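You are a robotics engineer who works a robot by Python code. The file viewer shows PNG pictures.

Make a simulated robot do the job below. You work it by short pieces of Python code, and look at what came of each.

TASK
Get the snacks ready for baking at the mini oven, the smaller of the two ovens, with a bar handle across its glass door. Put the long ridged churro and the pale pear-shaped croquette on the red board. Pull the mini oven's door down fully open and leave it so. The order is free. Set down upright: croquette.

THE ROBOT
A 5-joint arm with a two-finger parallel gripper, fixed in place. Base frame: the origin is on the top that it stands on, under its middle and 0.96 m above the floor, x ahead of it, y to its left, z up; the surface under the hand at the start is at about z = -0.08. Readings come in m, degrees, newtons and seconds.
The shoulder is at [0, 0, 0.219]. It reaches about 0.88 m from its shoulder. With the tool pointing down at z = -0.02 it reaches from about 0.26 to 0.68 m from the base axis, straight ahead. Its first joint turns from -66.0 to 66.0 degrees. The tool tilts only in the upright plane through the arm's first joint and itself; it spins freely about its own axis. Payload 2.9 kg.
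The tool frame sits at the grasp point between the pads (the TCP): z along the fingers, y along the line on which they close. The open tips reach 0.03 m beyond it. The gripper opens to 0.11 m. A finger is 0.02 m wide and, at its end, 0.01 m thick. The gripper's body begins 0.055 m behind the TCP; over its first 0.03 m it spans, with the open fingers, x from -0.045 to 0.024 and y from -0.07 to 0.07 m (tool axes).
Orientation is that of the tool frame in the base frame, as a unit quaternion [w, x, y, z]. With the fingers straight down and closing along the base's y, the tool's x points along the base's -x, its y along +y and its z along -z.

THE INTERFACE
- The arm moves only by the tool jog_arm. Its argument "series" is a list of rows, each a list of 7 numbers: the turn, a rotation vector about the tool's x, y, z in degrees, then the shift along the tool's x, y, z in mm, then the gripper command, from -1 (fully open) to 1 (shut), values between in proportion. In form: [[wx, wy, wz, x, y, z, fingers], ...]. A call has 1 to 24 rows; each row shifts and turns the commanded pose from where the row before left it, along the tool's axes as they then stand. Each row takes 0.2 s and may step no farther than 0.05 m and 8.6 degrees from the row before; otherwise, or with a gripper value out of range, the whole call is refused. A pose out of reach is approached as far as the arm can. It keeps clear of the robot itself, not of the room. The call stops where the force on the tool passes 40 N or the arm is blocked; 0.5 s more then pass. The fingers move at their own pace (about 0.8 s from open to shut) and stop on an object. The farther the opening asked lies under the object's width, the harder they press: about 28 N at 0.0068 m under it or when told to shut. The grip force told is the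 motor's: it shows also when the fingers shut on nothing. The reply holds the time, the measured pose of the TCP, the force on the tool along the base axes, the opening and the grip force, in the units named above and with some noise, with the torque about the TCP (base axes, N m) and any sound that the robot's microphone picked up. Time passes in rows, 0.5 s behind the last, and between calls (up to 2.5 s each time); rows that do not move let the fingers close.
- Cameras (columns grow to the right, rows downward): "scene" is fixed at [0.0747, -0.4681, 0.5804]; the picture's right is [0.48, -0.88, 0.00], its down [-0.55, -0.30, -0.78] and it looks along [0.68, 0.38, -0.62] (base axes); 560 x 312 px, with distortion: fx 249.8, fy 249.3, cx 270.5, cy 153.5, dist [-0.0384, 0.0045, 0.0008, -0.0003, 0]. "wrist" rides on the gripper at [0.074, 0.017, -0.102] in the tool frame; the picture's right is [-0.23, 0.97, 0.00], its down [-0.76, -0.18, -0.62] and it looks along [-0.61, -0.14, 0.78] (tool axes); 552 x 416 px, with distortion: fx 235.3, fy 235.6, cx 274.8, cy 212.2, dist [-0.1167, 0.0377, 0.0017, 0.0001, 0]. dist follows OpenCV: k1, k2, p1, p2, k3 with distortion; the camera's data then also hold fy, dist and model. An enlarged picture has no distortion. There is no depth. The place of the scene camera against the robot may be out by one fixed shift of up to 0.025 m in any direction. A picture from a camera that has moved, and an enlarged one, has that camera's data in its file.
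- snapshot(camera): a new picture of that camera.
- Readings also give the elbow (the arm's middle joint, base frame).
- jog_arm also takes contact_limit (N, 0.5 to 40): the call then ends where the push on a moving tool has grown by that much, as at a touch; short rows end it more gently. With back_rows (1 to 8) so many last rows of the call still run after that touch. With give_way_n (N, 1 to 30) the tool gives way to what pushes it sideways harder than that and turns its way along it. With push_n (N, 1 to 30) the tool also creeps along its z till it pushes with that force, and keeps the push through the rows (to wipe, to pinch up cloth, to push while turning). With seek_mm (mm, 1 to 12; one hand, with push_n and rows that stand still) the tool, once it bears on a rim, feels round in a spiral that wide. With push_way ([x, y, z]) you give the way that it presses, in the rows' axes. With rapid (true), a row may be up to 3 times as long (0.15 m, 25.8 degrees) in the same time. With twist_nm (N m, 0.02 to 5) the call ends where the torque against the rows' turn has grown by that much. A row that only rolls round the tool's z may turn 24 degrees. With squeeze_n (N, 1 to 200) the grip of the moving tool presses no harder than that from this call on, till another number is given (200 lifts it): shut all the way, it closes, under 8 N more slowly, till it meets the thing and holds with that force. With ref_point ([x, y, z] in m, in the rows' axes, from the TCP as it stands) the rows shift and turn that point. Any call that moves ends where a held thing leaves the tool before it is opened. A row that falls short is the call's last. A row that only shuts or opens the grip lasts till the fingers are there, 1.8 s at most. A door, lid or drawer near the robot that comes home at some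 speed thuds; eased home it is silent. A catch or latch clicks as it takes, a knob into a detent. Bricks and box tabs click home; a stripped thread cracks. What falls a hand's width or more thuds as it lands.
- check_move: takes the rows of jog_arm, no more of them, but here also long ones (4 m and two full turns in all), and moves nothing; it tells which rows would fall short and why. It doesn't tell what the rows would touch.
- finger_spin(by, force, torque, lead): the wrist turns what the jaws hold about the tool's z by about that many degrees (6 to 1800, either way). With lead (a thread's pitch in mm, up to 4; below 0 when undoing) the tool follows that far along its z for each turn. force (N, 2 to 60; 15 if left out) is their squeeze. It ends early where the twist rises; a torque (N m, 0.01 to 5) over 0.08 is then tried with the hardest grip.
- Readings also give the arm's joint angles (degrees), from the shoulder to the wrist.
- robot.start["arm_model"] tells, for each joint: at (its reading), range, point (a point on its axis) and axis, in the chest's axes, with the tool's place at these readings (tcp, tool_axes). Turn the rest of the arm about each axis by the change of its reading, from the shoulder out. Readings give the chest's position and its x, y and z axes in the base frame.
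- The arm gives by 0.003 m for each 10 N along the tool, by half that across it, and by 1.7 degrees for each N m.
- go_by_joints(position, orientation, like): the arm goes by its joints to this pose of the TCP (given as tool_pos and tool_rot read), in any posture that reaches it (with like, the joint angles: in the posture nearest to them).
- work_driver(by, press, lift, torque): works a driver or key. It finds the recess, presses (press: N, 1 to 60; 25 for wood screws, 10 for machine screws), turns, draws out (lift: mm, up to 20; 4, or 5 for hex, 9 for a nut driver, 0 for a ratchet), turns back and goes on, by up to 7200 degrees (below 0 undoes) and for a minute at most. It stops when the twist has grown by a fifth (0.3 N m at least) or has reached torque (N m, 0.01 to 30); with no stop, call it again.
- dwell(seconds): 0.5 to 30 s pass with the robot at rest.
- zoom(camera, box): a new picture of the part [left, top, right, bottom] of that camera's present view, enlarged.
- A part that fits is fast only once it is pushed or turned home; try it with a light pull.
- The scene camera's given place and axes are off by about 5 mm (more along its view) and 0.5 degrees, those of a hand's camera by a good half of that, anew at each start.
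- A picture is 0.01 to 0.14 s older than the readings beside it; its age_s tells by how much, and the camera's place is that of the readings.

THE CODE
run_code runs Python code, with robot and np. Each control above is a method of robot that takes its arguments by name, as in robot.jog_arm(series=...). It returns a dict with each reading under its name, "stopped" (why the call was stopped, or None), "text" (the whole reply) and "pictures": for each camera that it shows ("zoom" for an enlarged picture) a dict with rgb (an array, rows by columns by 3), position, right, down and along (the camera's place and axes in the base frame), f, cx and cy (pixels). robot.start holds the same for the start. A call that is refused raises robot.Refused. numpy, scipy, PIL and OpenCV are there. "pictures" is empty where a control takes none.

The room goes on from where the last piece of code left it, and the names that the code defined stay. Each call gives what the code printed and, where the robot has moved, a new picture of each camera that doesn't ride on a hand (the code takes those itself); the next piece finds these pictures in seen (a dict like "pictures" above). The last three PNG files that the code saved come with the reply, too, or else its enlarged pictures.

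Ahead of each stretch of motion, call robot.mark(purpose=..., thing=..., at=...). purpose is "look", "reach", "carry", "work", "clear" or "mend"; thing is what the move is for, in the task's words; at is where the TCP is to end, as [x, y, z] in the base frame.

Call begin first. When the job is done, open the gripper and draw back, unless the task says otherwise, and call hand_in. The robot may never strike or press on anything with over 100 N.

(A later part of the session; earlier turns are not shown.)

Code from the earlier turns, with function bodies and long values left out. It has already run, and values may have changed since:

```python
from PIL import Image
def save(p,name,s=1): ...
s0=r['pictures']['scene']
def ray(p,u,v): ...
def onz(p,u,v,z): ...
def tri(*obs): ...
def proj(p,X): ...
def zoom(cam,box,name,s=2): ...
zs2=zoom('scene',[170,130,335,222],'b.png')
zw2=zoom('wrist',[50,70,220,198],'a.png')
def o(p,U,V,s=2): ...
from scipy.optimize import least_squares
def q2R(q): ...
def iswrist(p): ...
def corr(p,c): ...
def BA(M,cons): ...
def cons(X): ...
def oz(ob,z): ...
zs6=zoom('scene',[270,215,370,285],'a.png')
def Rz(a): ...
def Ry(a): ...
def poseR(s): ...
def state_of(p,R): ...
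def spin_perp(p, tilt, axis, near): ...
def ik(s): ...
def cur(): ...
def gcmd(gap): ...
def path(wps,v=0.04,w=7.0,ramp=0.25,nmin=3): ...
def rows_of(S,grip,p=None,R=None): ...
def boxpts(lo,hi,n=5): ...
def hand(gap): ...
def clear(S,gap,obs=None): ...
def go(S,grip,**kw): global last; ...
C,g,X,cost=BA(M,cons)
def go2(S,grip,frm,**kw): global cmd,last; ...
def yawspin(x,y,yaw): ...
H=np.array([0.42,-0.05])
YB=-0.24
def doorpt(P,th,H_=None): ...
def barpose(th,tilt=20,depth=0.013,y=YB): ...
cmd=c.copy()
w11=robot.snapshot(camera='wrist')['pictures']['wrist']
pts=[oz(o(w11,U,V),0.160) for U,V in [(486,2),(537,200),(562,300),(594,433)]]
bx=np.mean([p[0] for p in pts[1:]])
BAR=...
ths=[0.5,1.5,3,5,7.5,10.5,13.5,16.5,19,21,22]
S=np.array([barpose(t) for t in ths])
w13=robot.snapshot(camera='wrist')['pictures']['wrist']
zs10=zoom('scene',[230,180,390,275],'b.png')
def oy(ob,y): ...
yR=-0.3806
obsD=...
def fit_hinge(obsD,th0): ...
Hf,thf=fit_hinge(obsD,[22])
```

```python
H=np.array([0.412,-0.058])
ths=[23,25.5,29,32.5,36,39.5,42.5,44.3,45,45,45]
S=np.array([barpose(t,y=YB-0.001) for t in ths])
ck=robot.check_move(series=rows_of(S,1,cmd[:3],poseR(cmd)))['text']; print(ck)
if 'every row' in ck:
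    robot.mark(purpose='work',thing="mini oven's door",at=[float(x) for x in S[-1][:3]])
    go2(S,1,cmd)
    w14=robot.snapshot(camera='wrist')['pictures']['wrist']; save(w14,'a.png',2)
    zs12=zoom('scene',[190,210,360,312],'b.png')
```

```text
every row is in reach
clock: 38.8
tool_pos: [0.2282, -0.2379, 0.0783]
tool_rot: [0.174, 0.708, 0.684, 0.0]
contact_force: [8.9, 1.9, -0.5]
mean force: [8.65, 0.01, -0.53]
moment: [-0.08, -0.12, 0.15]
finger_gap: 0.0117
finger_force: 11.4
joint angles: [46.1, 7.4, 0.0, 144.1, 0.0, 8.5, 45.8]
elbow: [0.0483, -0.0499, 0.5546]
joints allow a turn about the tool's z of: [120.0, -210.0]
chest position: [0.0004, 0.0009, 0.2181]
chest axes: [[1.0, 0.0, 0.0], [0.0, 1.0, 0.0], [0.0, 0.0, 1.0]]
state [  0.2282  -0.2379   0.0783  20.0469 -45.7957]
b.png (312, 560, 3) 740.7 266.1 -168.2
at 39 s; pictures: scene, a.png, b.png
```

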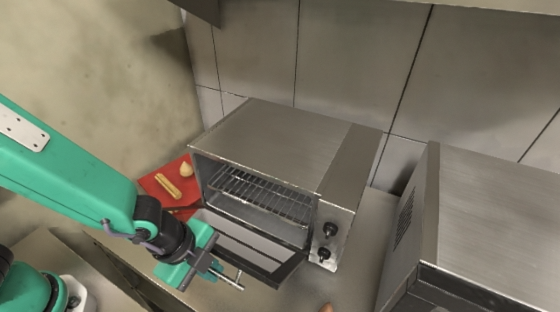

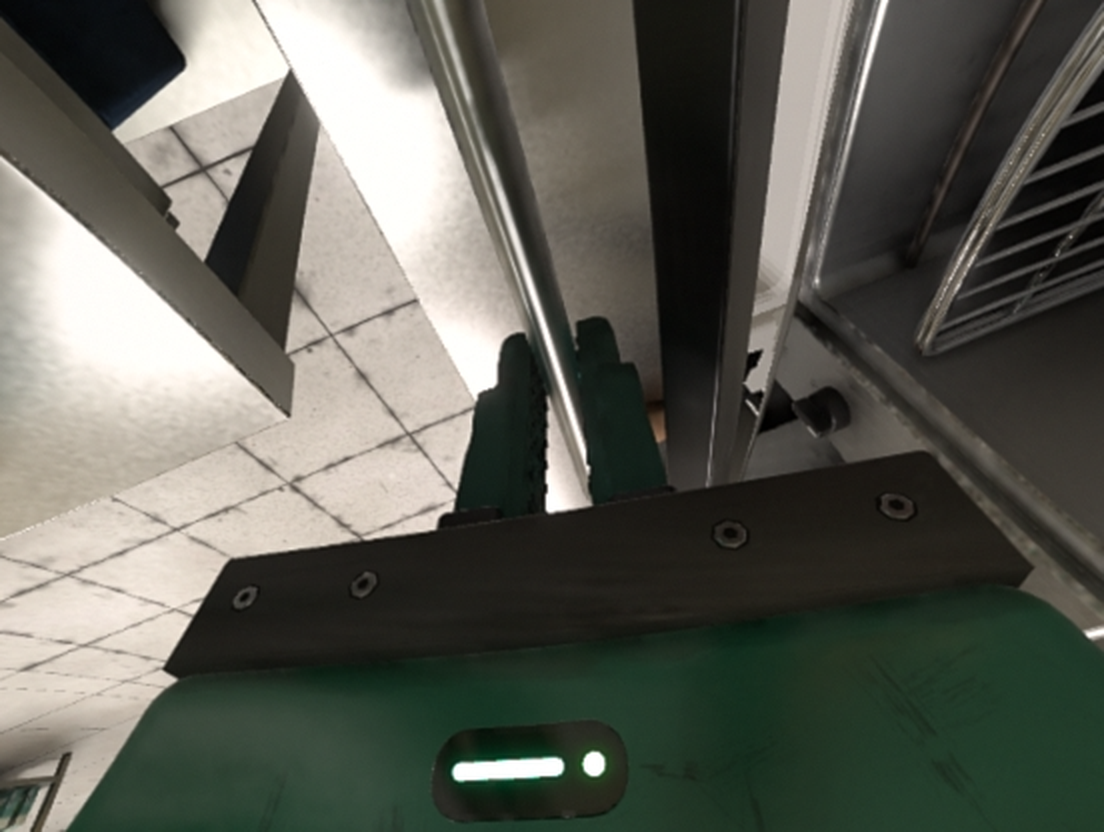

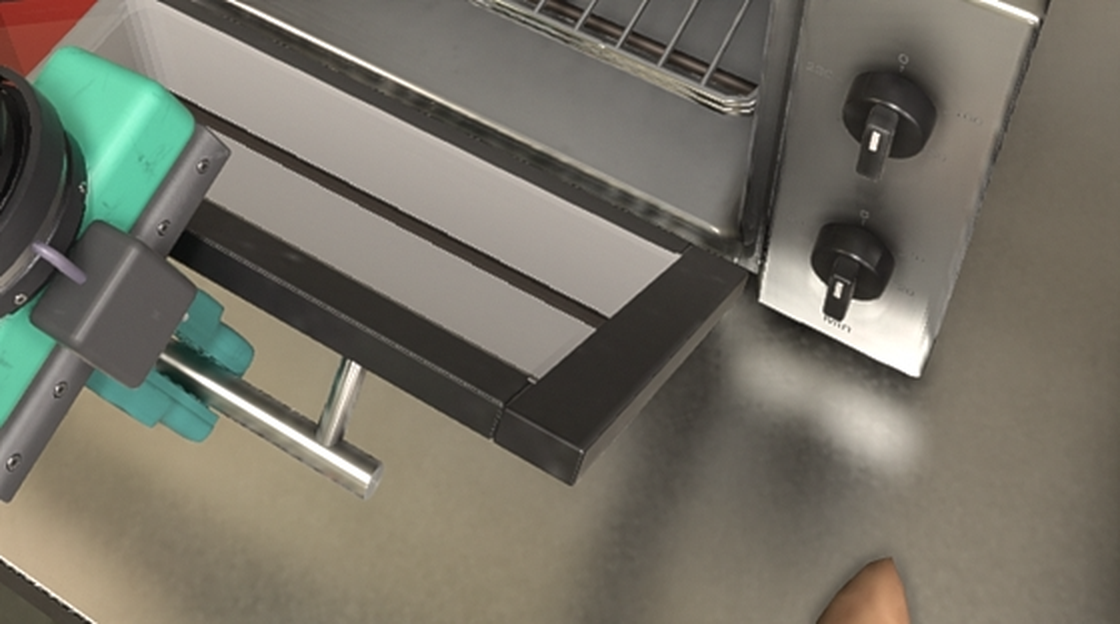

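```python
obsD[2]={'TR':o(zs12,573,485),'bar':o(zs12,373,481),'seam':o(zs12,493,440)}
Hf,thf=fit_hinge(obsD,[22,45])
print('front',oy(o(zs12,573,485),yR),'back',oy(o(zs12,583,451),yR),'bottom back',oy(o(zs12,750,270),yR),'bar',oy(o(zs12,373,481),-0.317),'inner frame',oy(o(zs12,535,381),-0.352))
c=cur(); R=poseR(c); e=oy(o(zs12,573,485),yR); print('edge in tool',R.T@(np.array([e[0],c[1],e[1]])-c[:3]))
robot.mark(purpose='clear',thing="mini oven's bar handle",at=[float(x) for x in c[:3]-0.06*R[:,2]])
last=robot.jog_arm(series=[[0,0,0,0,0,0,gcmd(0.020)]]); print(last['text'])
w15=robot.snapshot(camera='wrist')['pictures']['wrist']; save(w15,'a.png',2)
zs13=zoom('scene',[190,210,360,312],'b.png')
```

```text
hinge [ 0.4143 -0.0589] +- [0.0021 0.0019] angles [21.7787 44.9106] cost 15.475270205359127
front [0.2442 0.113 ] back [0.2502 0.1226] bottom back [ 0.4106 -0.033 ] bar [0.2306 0.0709] inner frame [0.2735 0.0928]
edge in tool [-0.0073  0.024  -0.0288]
clock: 40.2
tool_pos: [0.2282, -0.2374, 0.0781]
tool_rot: [0.174, 0.708, 0.684, 0.0]
contact_force: [-1.4, -0.6, 0.0]
mean force: [-1.26, -1.5, 0.23]
moment: [0.03, -0.01, 0.02]
finger_gap: 0.0197
finger_force: 0.2
joint angles: [46.1, 7.4, 0.0, 144.2, 0.0, 8.4, 45.8]
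elbow: [0.0499, -0.0513, 0.5514]
joints allow a turn about the tool's z of: [120.0, -210.0]
chest position: [0.0004, 0.0009, 0.2181]
chest axes: [[1.0, 0.0, 0.0], [0.0, 1.0, 0.0], [0.0, 0.0, 1.0]]
b.png (312, 560, 3) 740.7 266.1 -168.2
at 40 s; pictures: scene, a.png, b.png
```

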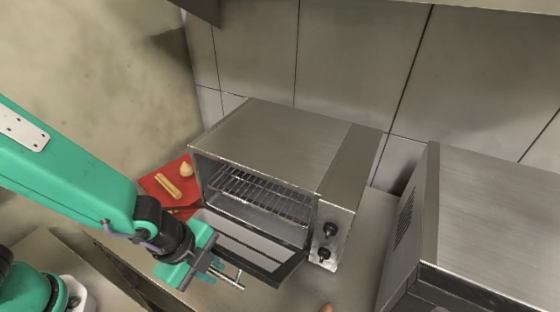

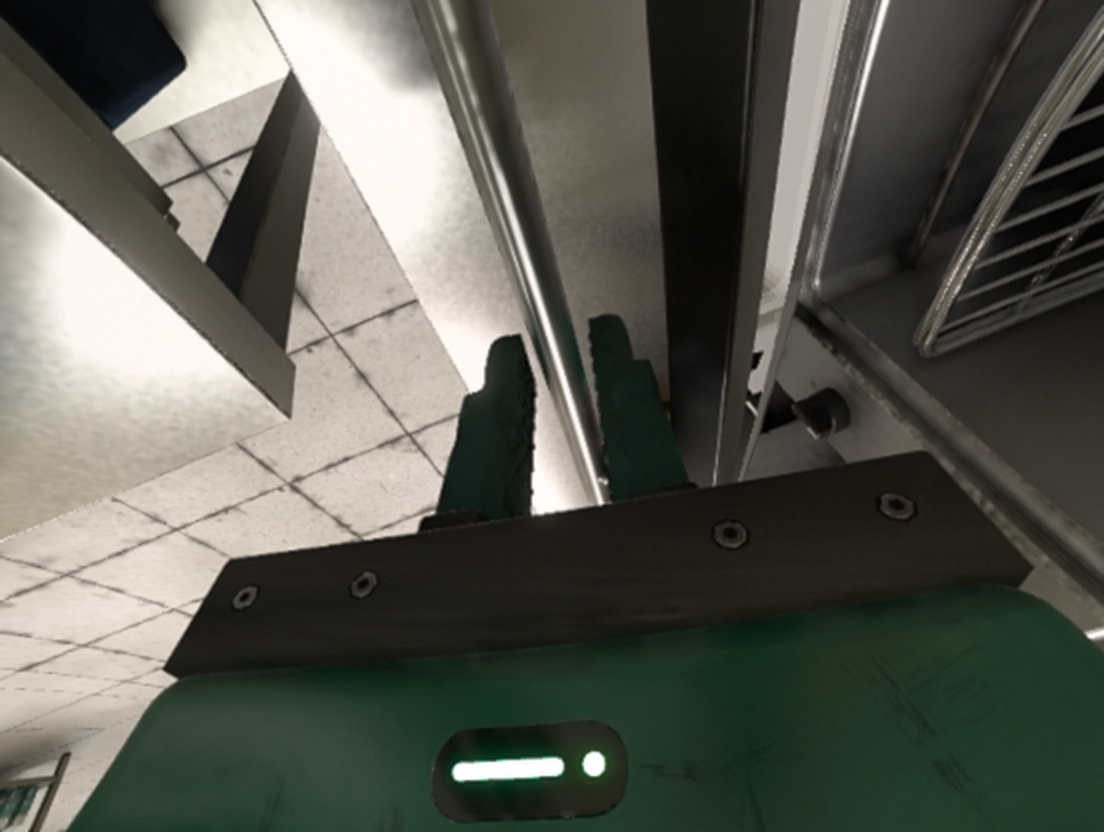

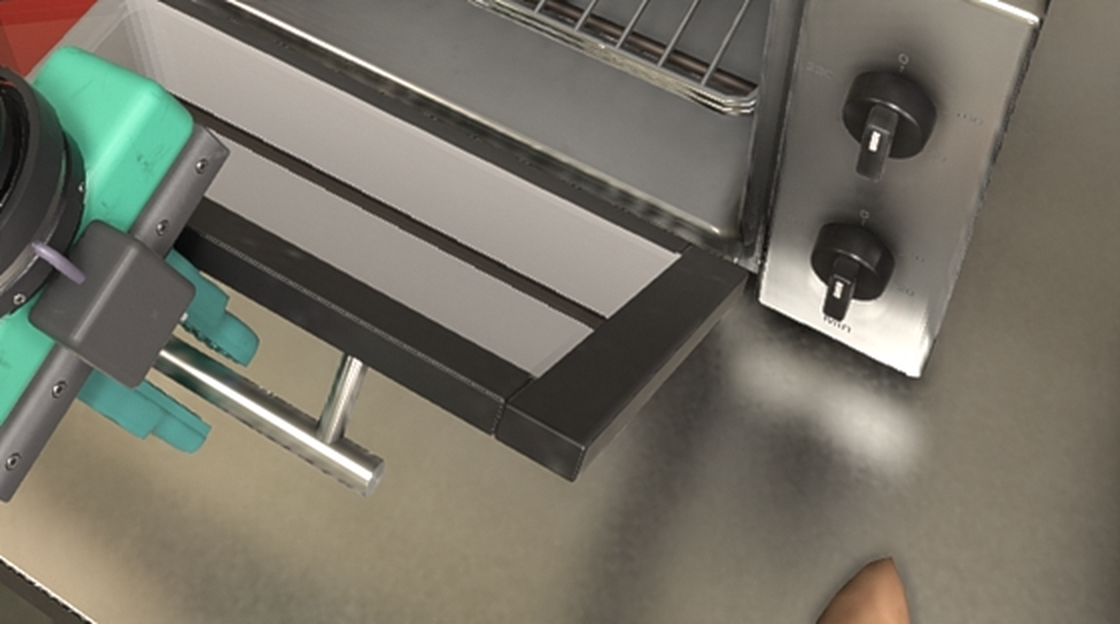

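```python
H=np.array([0.4143,-0.0589]); CP=np.array([0.4265,0.158]); YP=-0.225
def pushpose(th,tilt=0):
    b=doorpt(CP,th); p=np.array([b[0],YP,b[1]])
    s=spin_perp(p+[0.02,0,0],tilt,np.array([0,1.,0]),-50); R=poseR(np.r_[p+[0.02,0,0],tilt,s])
    return np.r_[p-R@np.array([0,-0.019,0.029]),tilt,s]
c=cmd.copy(); R=poseR(c)
def off(dy,dz): 
    p=c[:3]+R@np.array([0,dy,dz]); return np.r_[p,20,spin_perp(p,20,np.array([0,1.,0]),-50)]
hv=pushpose(41.5)
top=np.r_[0.255,-0.221,0.176]; top=np.r_[top,9,spin_perp(top,9,np.array([0,1.,0]),-50)]
S=path([c,off(-0.001,-0.02),off(-0.003,-0.06),off(0.002,-0.088),top,hv+[-0.004,0,0.018,1,0],hv],v=0.025,w=6,ramp=0.2)
def doorclear(S,th,gap=0.02):
    out=[]
    for s in S:
        Q=np.concatenate([boxpts([-.01,gap/2,-.055],[.01,gap/2+.012,.03],9),boxpts([-.01,-gap/2-.012,-.055],[.01,-gap/2,.03],9),hand(gap)['body'],hand(gap)['cam']])@poseR(s).T+s[:3]
        L=np.array([doorpt(q[[0,2]],-th) for q in Q])
        out.append(np.linalg.norm(np.maximum(0,np.maximum([0.4125,-0.057]-L,L-[0.4275,0.1757])),axis=1).min())
    return np.array(out)
print(S); dc=doorclear(S,44.4); print(dc); print(np.array([ik(s) for s in S]).round(0).max(0))
ck=robot.check_move(series=rows_of(S,gcmd(0.02),cmd[:3],poseR(cmd)))['text']; print(ck)
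print([ (t,pushpose(t),ik(pushpose(t)).round(0)) for t in (45,60,75,85)])
```

```text
[[  0.2258  -0.2365   0.0858  20.     -45.4577]
 [  0.2213  -0.2326   0.1003  20.     -45.3586]
 [  0.2139  -0.227    0.1211  20.     -45.1703]
 [  0.2096  -0.2213   0.1428  20.     -45.1375]
 [  0.2086  -0.2161   0.165   19.9512 -45.8424]
 [  0.2294  -0.2183   0.1732  14.9195 -47.5563]
 [  0.2521  -0.2207   0.1759   9.6458 -49.1947]
 [  0.2744  -0.2231   0.1721   5.0626 -51.3202]
 [  0.2935  -0.225    0.1604   1.2711 -53.0698]
 [  0.2984  -0.225    0.1458   0.125  -53.104 ]
 [  0.2987  -0.225    0.1406  -0.     -53.104 ]]
[0.0057 0.0065 0.0087 0.0143 0.0309 0.0287 0.0293 0.0225 0.0173 0.0105
 0.0071]
[ 47.  12. 145.  50.  53.]
every row is in reach
[(45, array([  0.2886,  -0.225 ,   0.1321,   0.    , -52.1509]), array([ 38.,  12., 121.,  47.,  52.])), (60, array([  0.2516,  -0.225 ,   0.0891,   0.    , -48.3028]), array([ 42.,  14., 129.,  37.,  48.])), (75, array([  0.2269,  -0.225 ,   0.038 ,   0.    , -45.3729]), array([ 45.,  20., 134.,  27.,  45.])), (85, array([  0.2183,  -0.225 ,   0.0012,   0.    , -44.2635]), array([ 46.,  26., 135.,  19.,  44.]))]
at 40 s; pictures: scene
```

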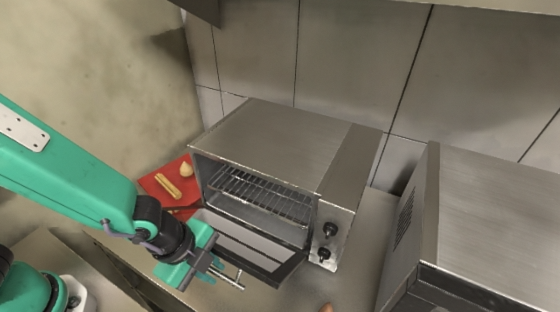

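```python
top[2]=0.168
S=path([c,off(-0.001,-0.02),off(-0.003,-0.055),off(0.003,-0.08),top,hv+[-0.005,0,0.015,1,0],hv],v=0.025,w=6,ramp=0.2)
print(doorclear(S,44.4))
robot.mark(purpose='reach',thing="mini oven's door",at=[float(x) for x in hv[:3]])
go2(S,gcmd(0.02),cmd)
w16=robot.snapshot(camera='wrist')['pictures']['wrist']; save(w16,'a.png',2)
zs14=zoom('scene',[160,180,380,312],'b.png')
```

```text
[0.0057 0.0068 0.0096 0.0156 0.0217 0.0202 0.0176 0.0133 0.0104 0.0071]
clock: 42.7
tool_pos: [0.2956, -0.2243, 0.138]
tool_rot: [0.0, 0.709, 0.705, 0.0]
contact_force: [-0.2, -0.5, -0.1]
moment: [0.01, -0.03, 0.01]
finger_gap: 0.0199
finger_force: 0.1
joint angles: [37.3, 12.2, 0.0, 120.0, 0.0, 47.8, 53.1]
elbow: [0.0797, -0.0616, 0.5466]
joints allow a turn about the tool's z of: [110.0, -220.0]
chest position: [0.0004, 0.0009, 0.2181]
chest axes: [[1.0, 0.0, 0.0], [0.0, 1.0, 0.0], [0.0, 0.0, 1.0]]
state [  0.2956  -0.2243   0.138    0.     -53.1331]
b.png (312, 560, 3) 574.4 280.9 -61.2
at 43 s; pictures: scene, a.png, b.png
```

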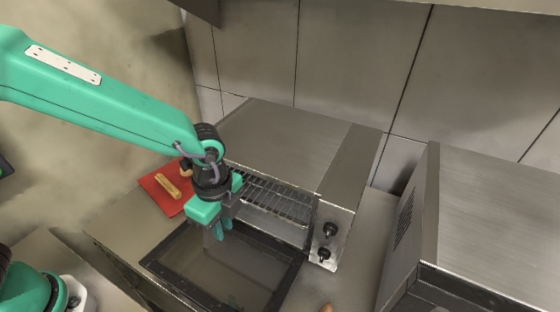

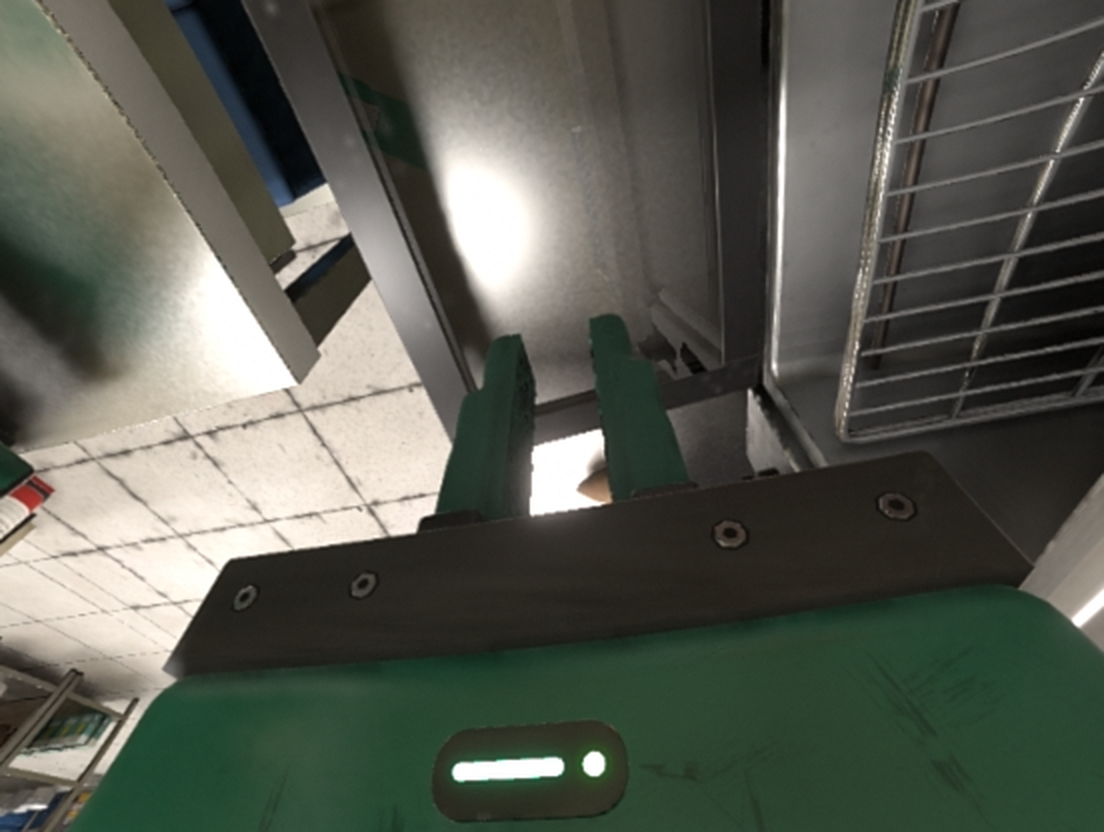

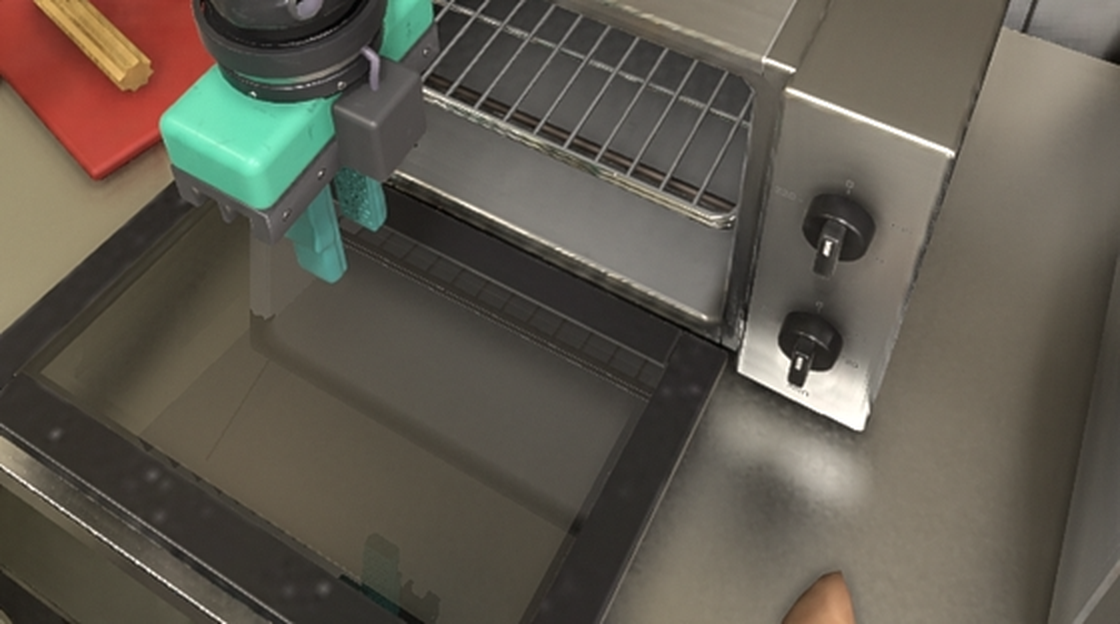

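```python
zs15=zoom('scene',[115,210,255,300],'a.png')
zs16=zoom('scene',[120,235,200,295],'b.png')
w17=robot.snapshot(camera='wrist')['pictures']['wrist']; save(w17,'c.png',2)
for t in (70,75,78,80,82,84,86,90):
    a=doorpt([0.4275,0.1757],t); b=doorpt([0.413,0.1755],t)
    print(t,proj(corr(zs16,C),[[a[0],-0.025,a[1]],[b[0],-0.025,b[1]]]).ravel()*2+.5,'bar',doorpt([0.372,0.160],t),proj(corr(w17,C),[[a[0],-0.1,a[1]],[a[0],-0.3,a[1]]]).ravel()*2+.5)
```

```text
a.png (312, 560, 3) 830.4 570.8 -188.5
b.png (312, 560, 3) 1238.0 837.7 -407.5
70 [299.7194 119.0451 302.9906 166.9553] bar [ 0.1941 -0.0238] [192.1132  -1.9652 417.3474 432.9439]
75 [302.21   187.8808 310.298  231.1247] bar [ 0.1919 -0.0431] [209.2532  12.6141 413.4134 415.0637]
78 [307.0067 226.1377 317.8395 266.3572] bar [ 0.1914 -0.0548] [219.9482  19.2577 412.555  404.779 ]
80 [311.5293 250.2777 324.1203 288.407 ] bar [ 0.1914 -0.0625] [227.2092  22.9657 412.5425 398.1073]
82 [317.0775 273.2817 331.3641 309.2722] bar [ 0.1916 -0.0703] [234.5576  26.1672 412.9444 391.5824]
84 [323.6186 295.1172 339.5342 328.9299] bar [ 0.1922 -0.0781] [241.9811  28.9139 413.7342 385.2031]
86 [331.1176 315.7573 348.5923 347.3618] bar [ 0.193  -0.0858] [249.4696  31.2512 414.8871 378.9677]
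90 [348.8388 353.3684 369.2111 380.5002] bar [ 0.1954 -0.1012] [264.6078  34.8532 418.192  366.9202]
at 43 s; pictures: a.png, b.png, c.png
```

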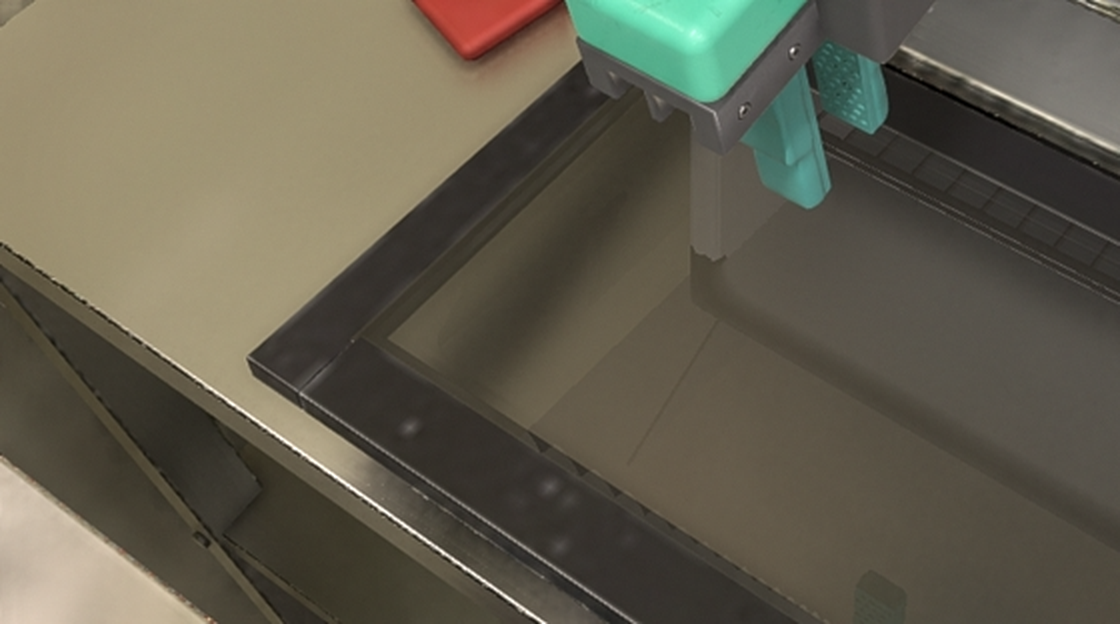

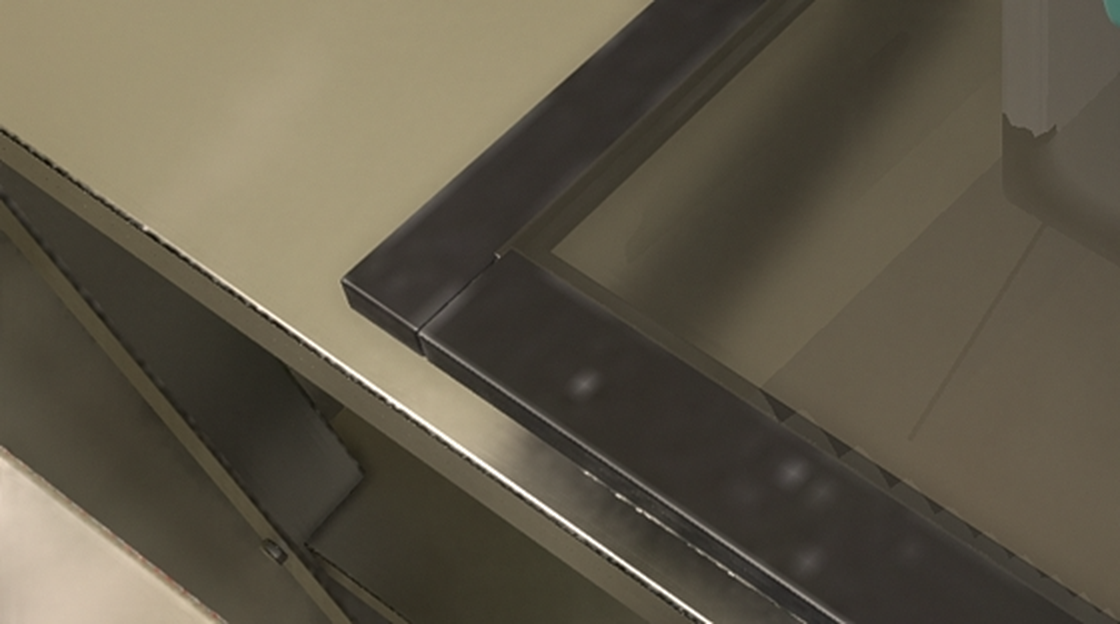

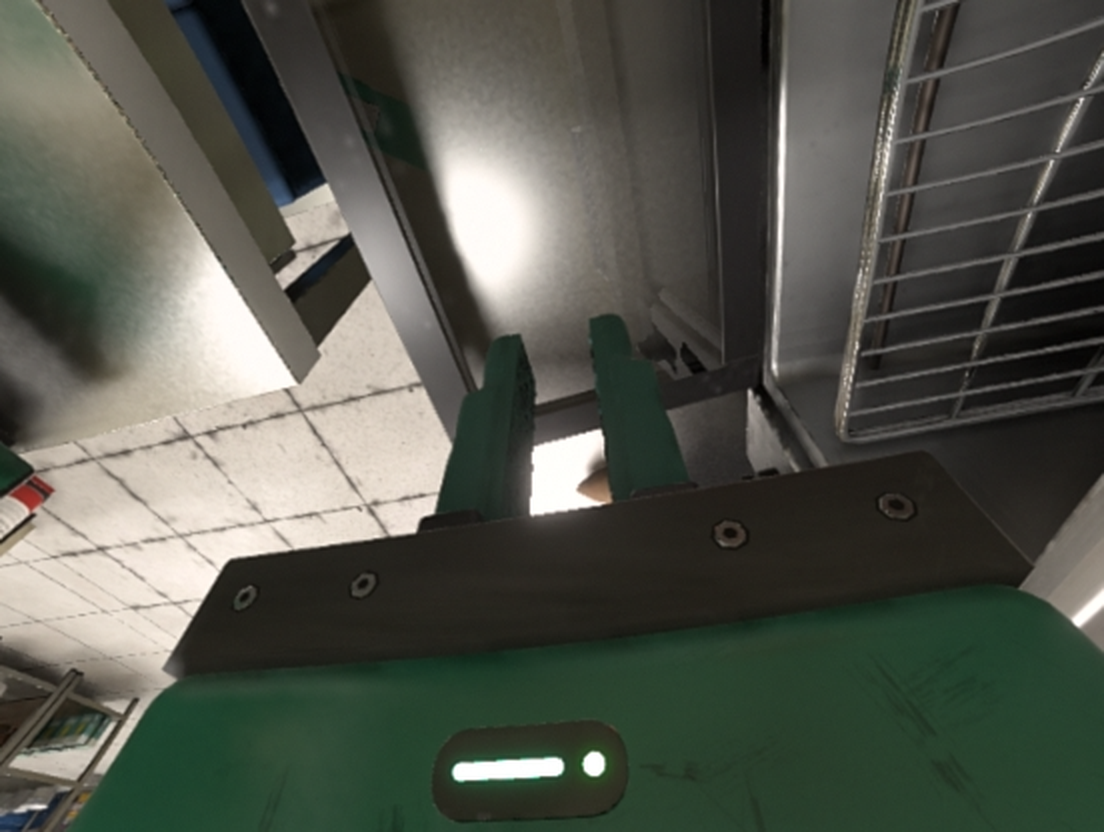

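```python
for nm,ob,y in [('inner',o(zs16,342,280),-0.025),('outer',o(zs16,351,305),-0.025),('seam in',o(zs16,418,331),-0.0522),('seam out',o(zs16,425,358),-0.0522)]:
    q=oy(ob,y); print(nm,q,'angle',np.degrees(np.arctan2(H[0]-q[0],q[1]-H[1])))
# edge line along y, cut from the two cameras in the xz plane
def xzray(ob):
    p,u,v=ob; oo,dd=ray(corr(p,C),u,v); d=dd[[0,2]]; return oo[[0,2]],d/np.linalg.norm(d)
def cut(obs):
    A=np.zeros((2,2));b=np.zeros(2)
    for ob in obs:
        oo,d=xzray(ob); Mx=np.eye(2)-np.outer(d,d); A+=Mx;b+=Mx@oo
    return np.linalg.solve(A,b)
e=cut([o(zs16,342,280),o(zs16,418,331),o(zs16,846,622),o(w17,243,2),o(w17,328,185),o(w17,422,385)]); print('inner top edge',e)
d0=np.array([0.4255,0.1757])-H; d1=e-H
th=np.degrees(np.arctan2(d1[1],d1[0])-np.arctan2(d0[1],d0[0])); print('angle',th,'radii',np.linalg.norm(d0),np.linalg.norm(d1),'bar centre',e+doorpt([0.372,0.160],th)-doorpt([0.4255,0.1757],th))
zs17=zoom('scene',[150,265,225,312],'a.png')
zs18=zoom('scene',[130,140,230,220],'b.png')
s2=robot.snapshot(camera='scene')['pictures']['scene']
Image.fromarray(np.r_[s0['rgb'],s2['rgb']]).resize((1120,1248),Image.LANCZOS).save('c.png')
```

```text
inner [ 0.1873 -0.0222] angle 80.81386963123882
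outer [ 0.1859 -0.0321] angle 83.30360011844571
seam in [ 0.1874 -0.0218] angle 80.71624990687916
seam out [ 0.1855 -0.0318] angle 83.2518160432675
inner top edge [ 0.1876 -0.0225]
angle 83.62228477281396 radii 0.23486719651752136 0.22961484011696007 bar centre [ 0.1972 -0.0775]
a.png (312, 560, 3) 1566.6 810.0 -706.0
b.png (312, 560, 3) 959.0 631.2 52.6
at 43 s; pictures: a.png, b.png, c.png
```

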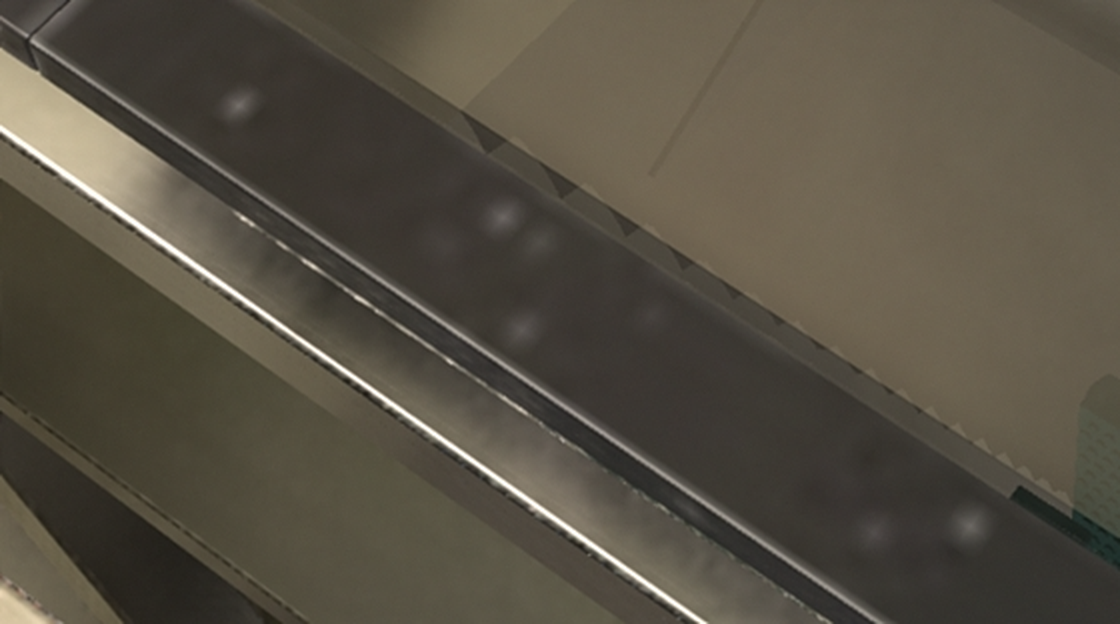

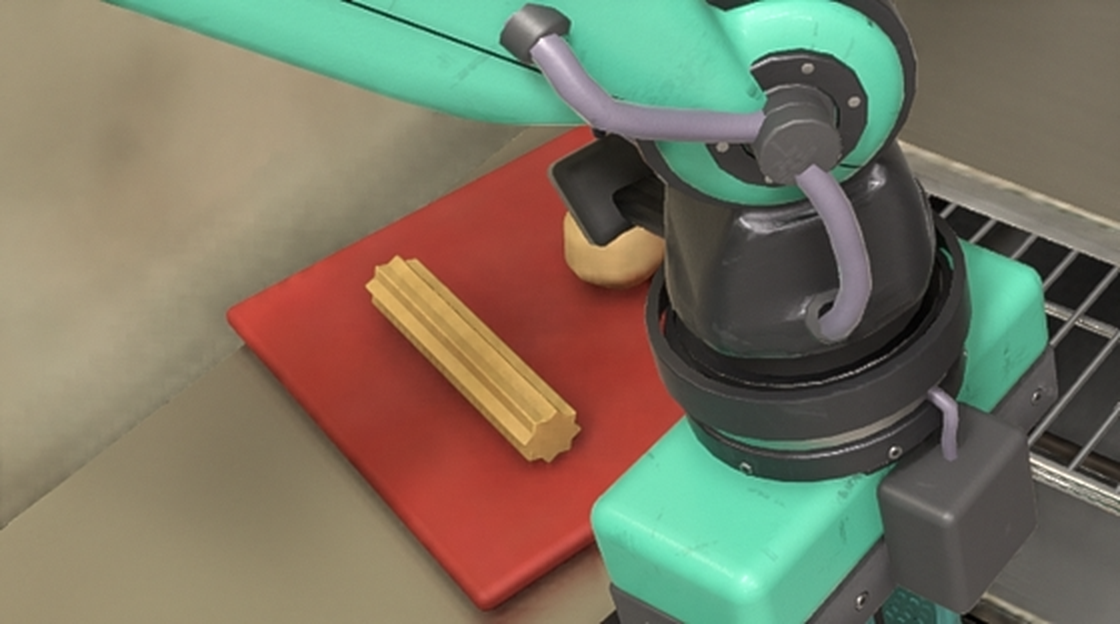

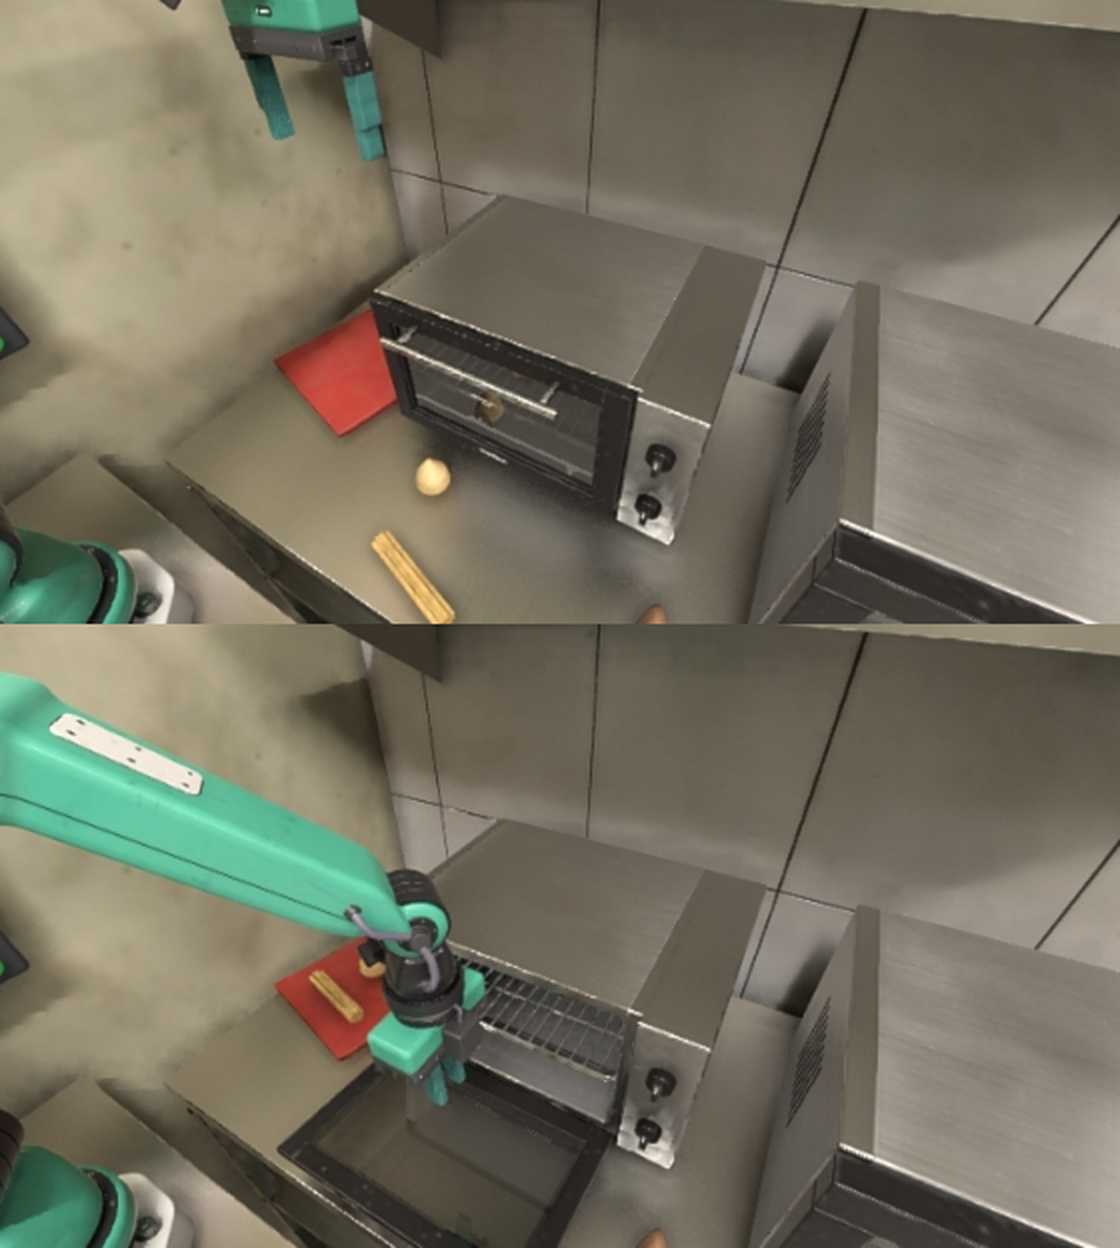

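```python
end=cmd+[-0.005,0.02,0.15,0,0]
robot.mark(purpose='clear',thing="mini oven's door",at=[float(x) for x in end[:3]])
S=path([cmd,end],v=0.04,ramp=0.3)
go2(S,-1,cmd)
zs19=zoom('scene',[120,135,350,312],'a.png')
zs20=zoom('scene',[130,140,230,220],'b.png')
print(proj(corr(zs20,C),[[0.515,0.1275,-0.005],[0.515,0.1275,-0.051]])*2)
```

```text
clock: 44.3
tool_pos: [0.29, -0.2052, 0.2902]
tool_rot: [0.001, 0.696, 0.718, 0.001]
contact_force: [-0.5, -0.1, -0.4]
moment: [-0.03, 0.0, 0.01]
finger_gap: 0.1099
finger_force: 0.1
joint angles: [35.2, -1.3, 0.0, 107.7, 0.0, 73.6, 53.1]
elbow: [0.0205, -0.0127, 0.5594]
joints allow a turn about the tool's z of: [110.0, -220.0]
chest position: [0.0004, 0.0009, 0.2181]
chest axes: [[1.0, 0.0, 0.0], [0.0, 1.0, 0.0], [0.0, 0.0, 1.0]]
state [  0.29    -0.2052   0.2902   0.1308 -52.9346]
a.png (312, 560, 3) 428.3 343.0 32.2
b.png (312, 560, 3) 959.0 631.2 52.6
[[598.7734 167.8808]
 [620.6155 241.8452]]
at 44 s; pictures: scene, a.png, b.png
```

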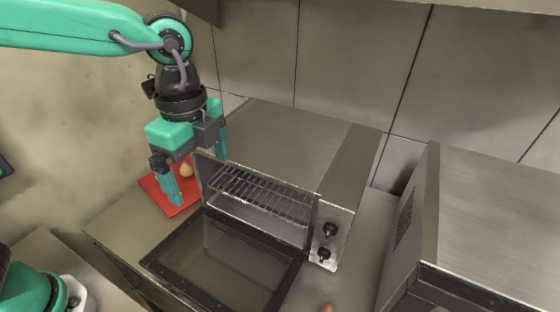

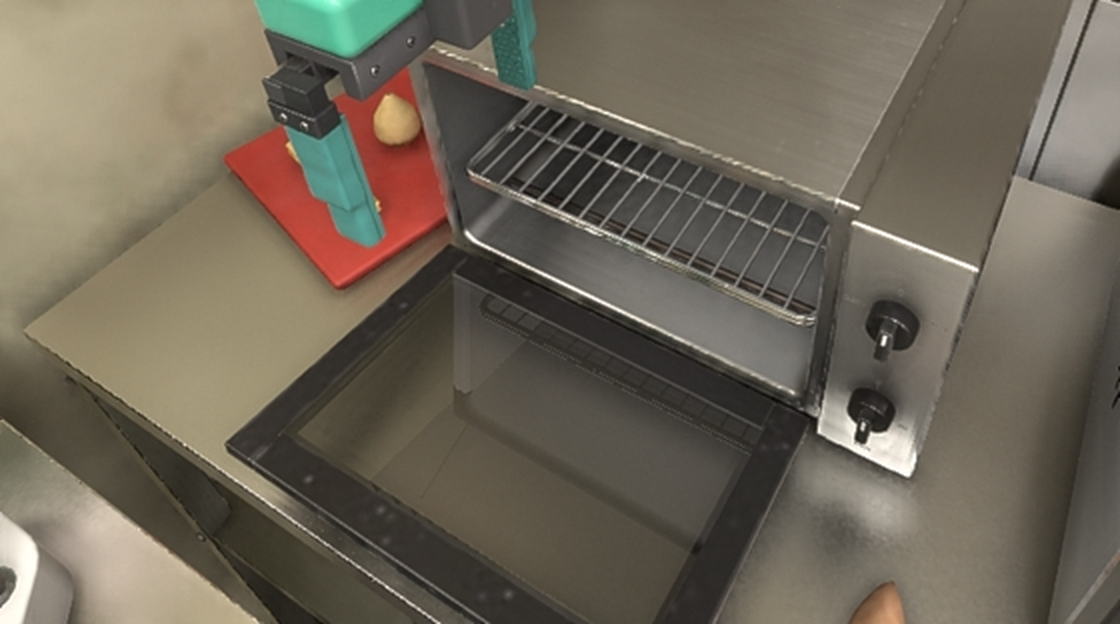

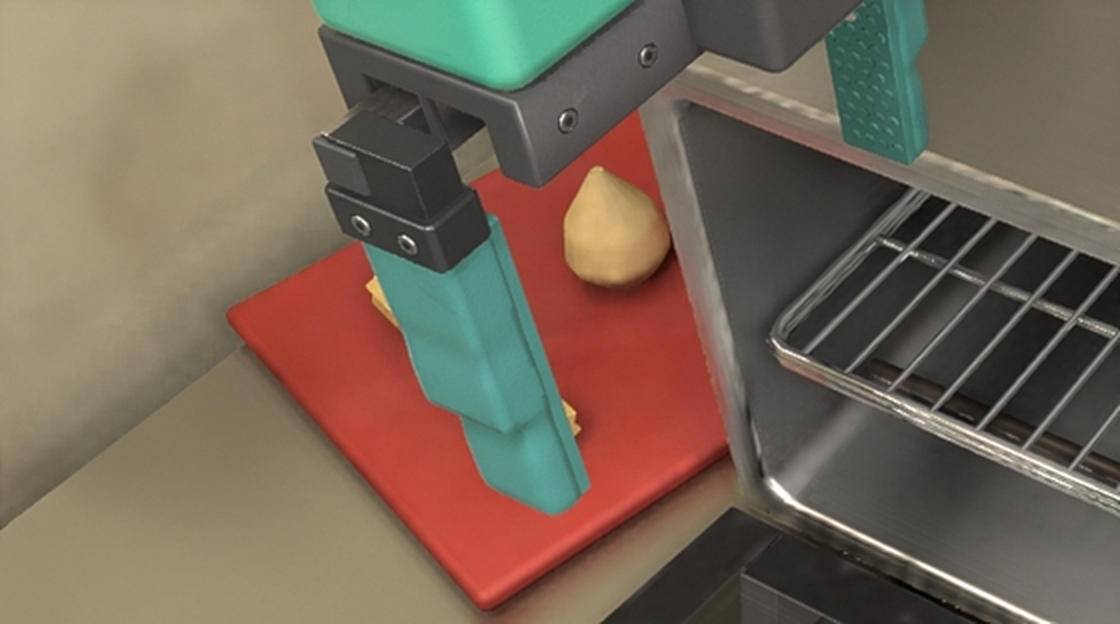

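Request:
hand_in()

```text
Handed in.
```

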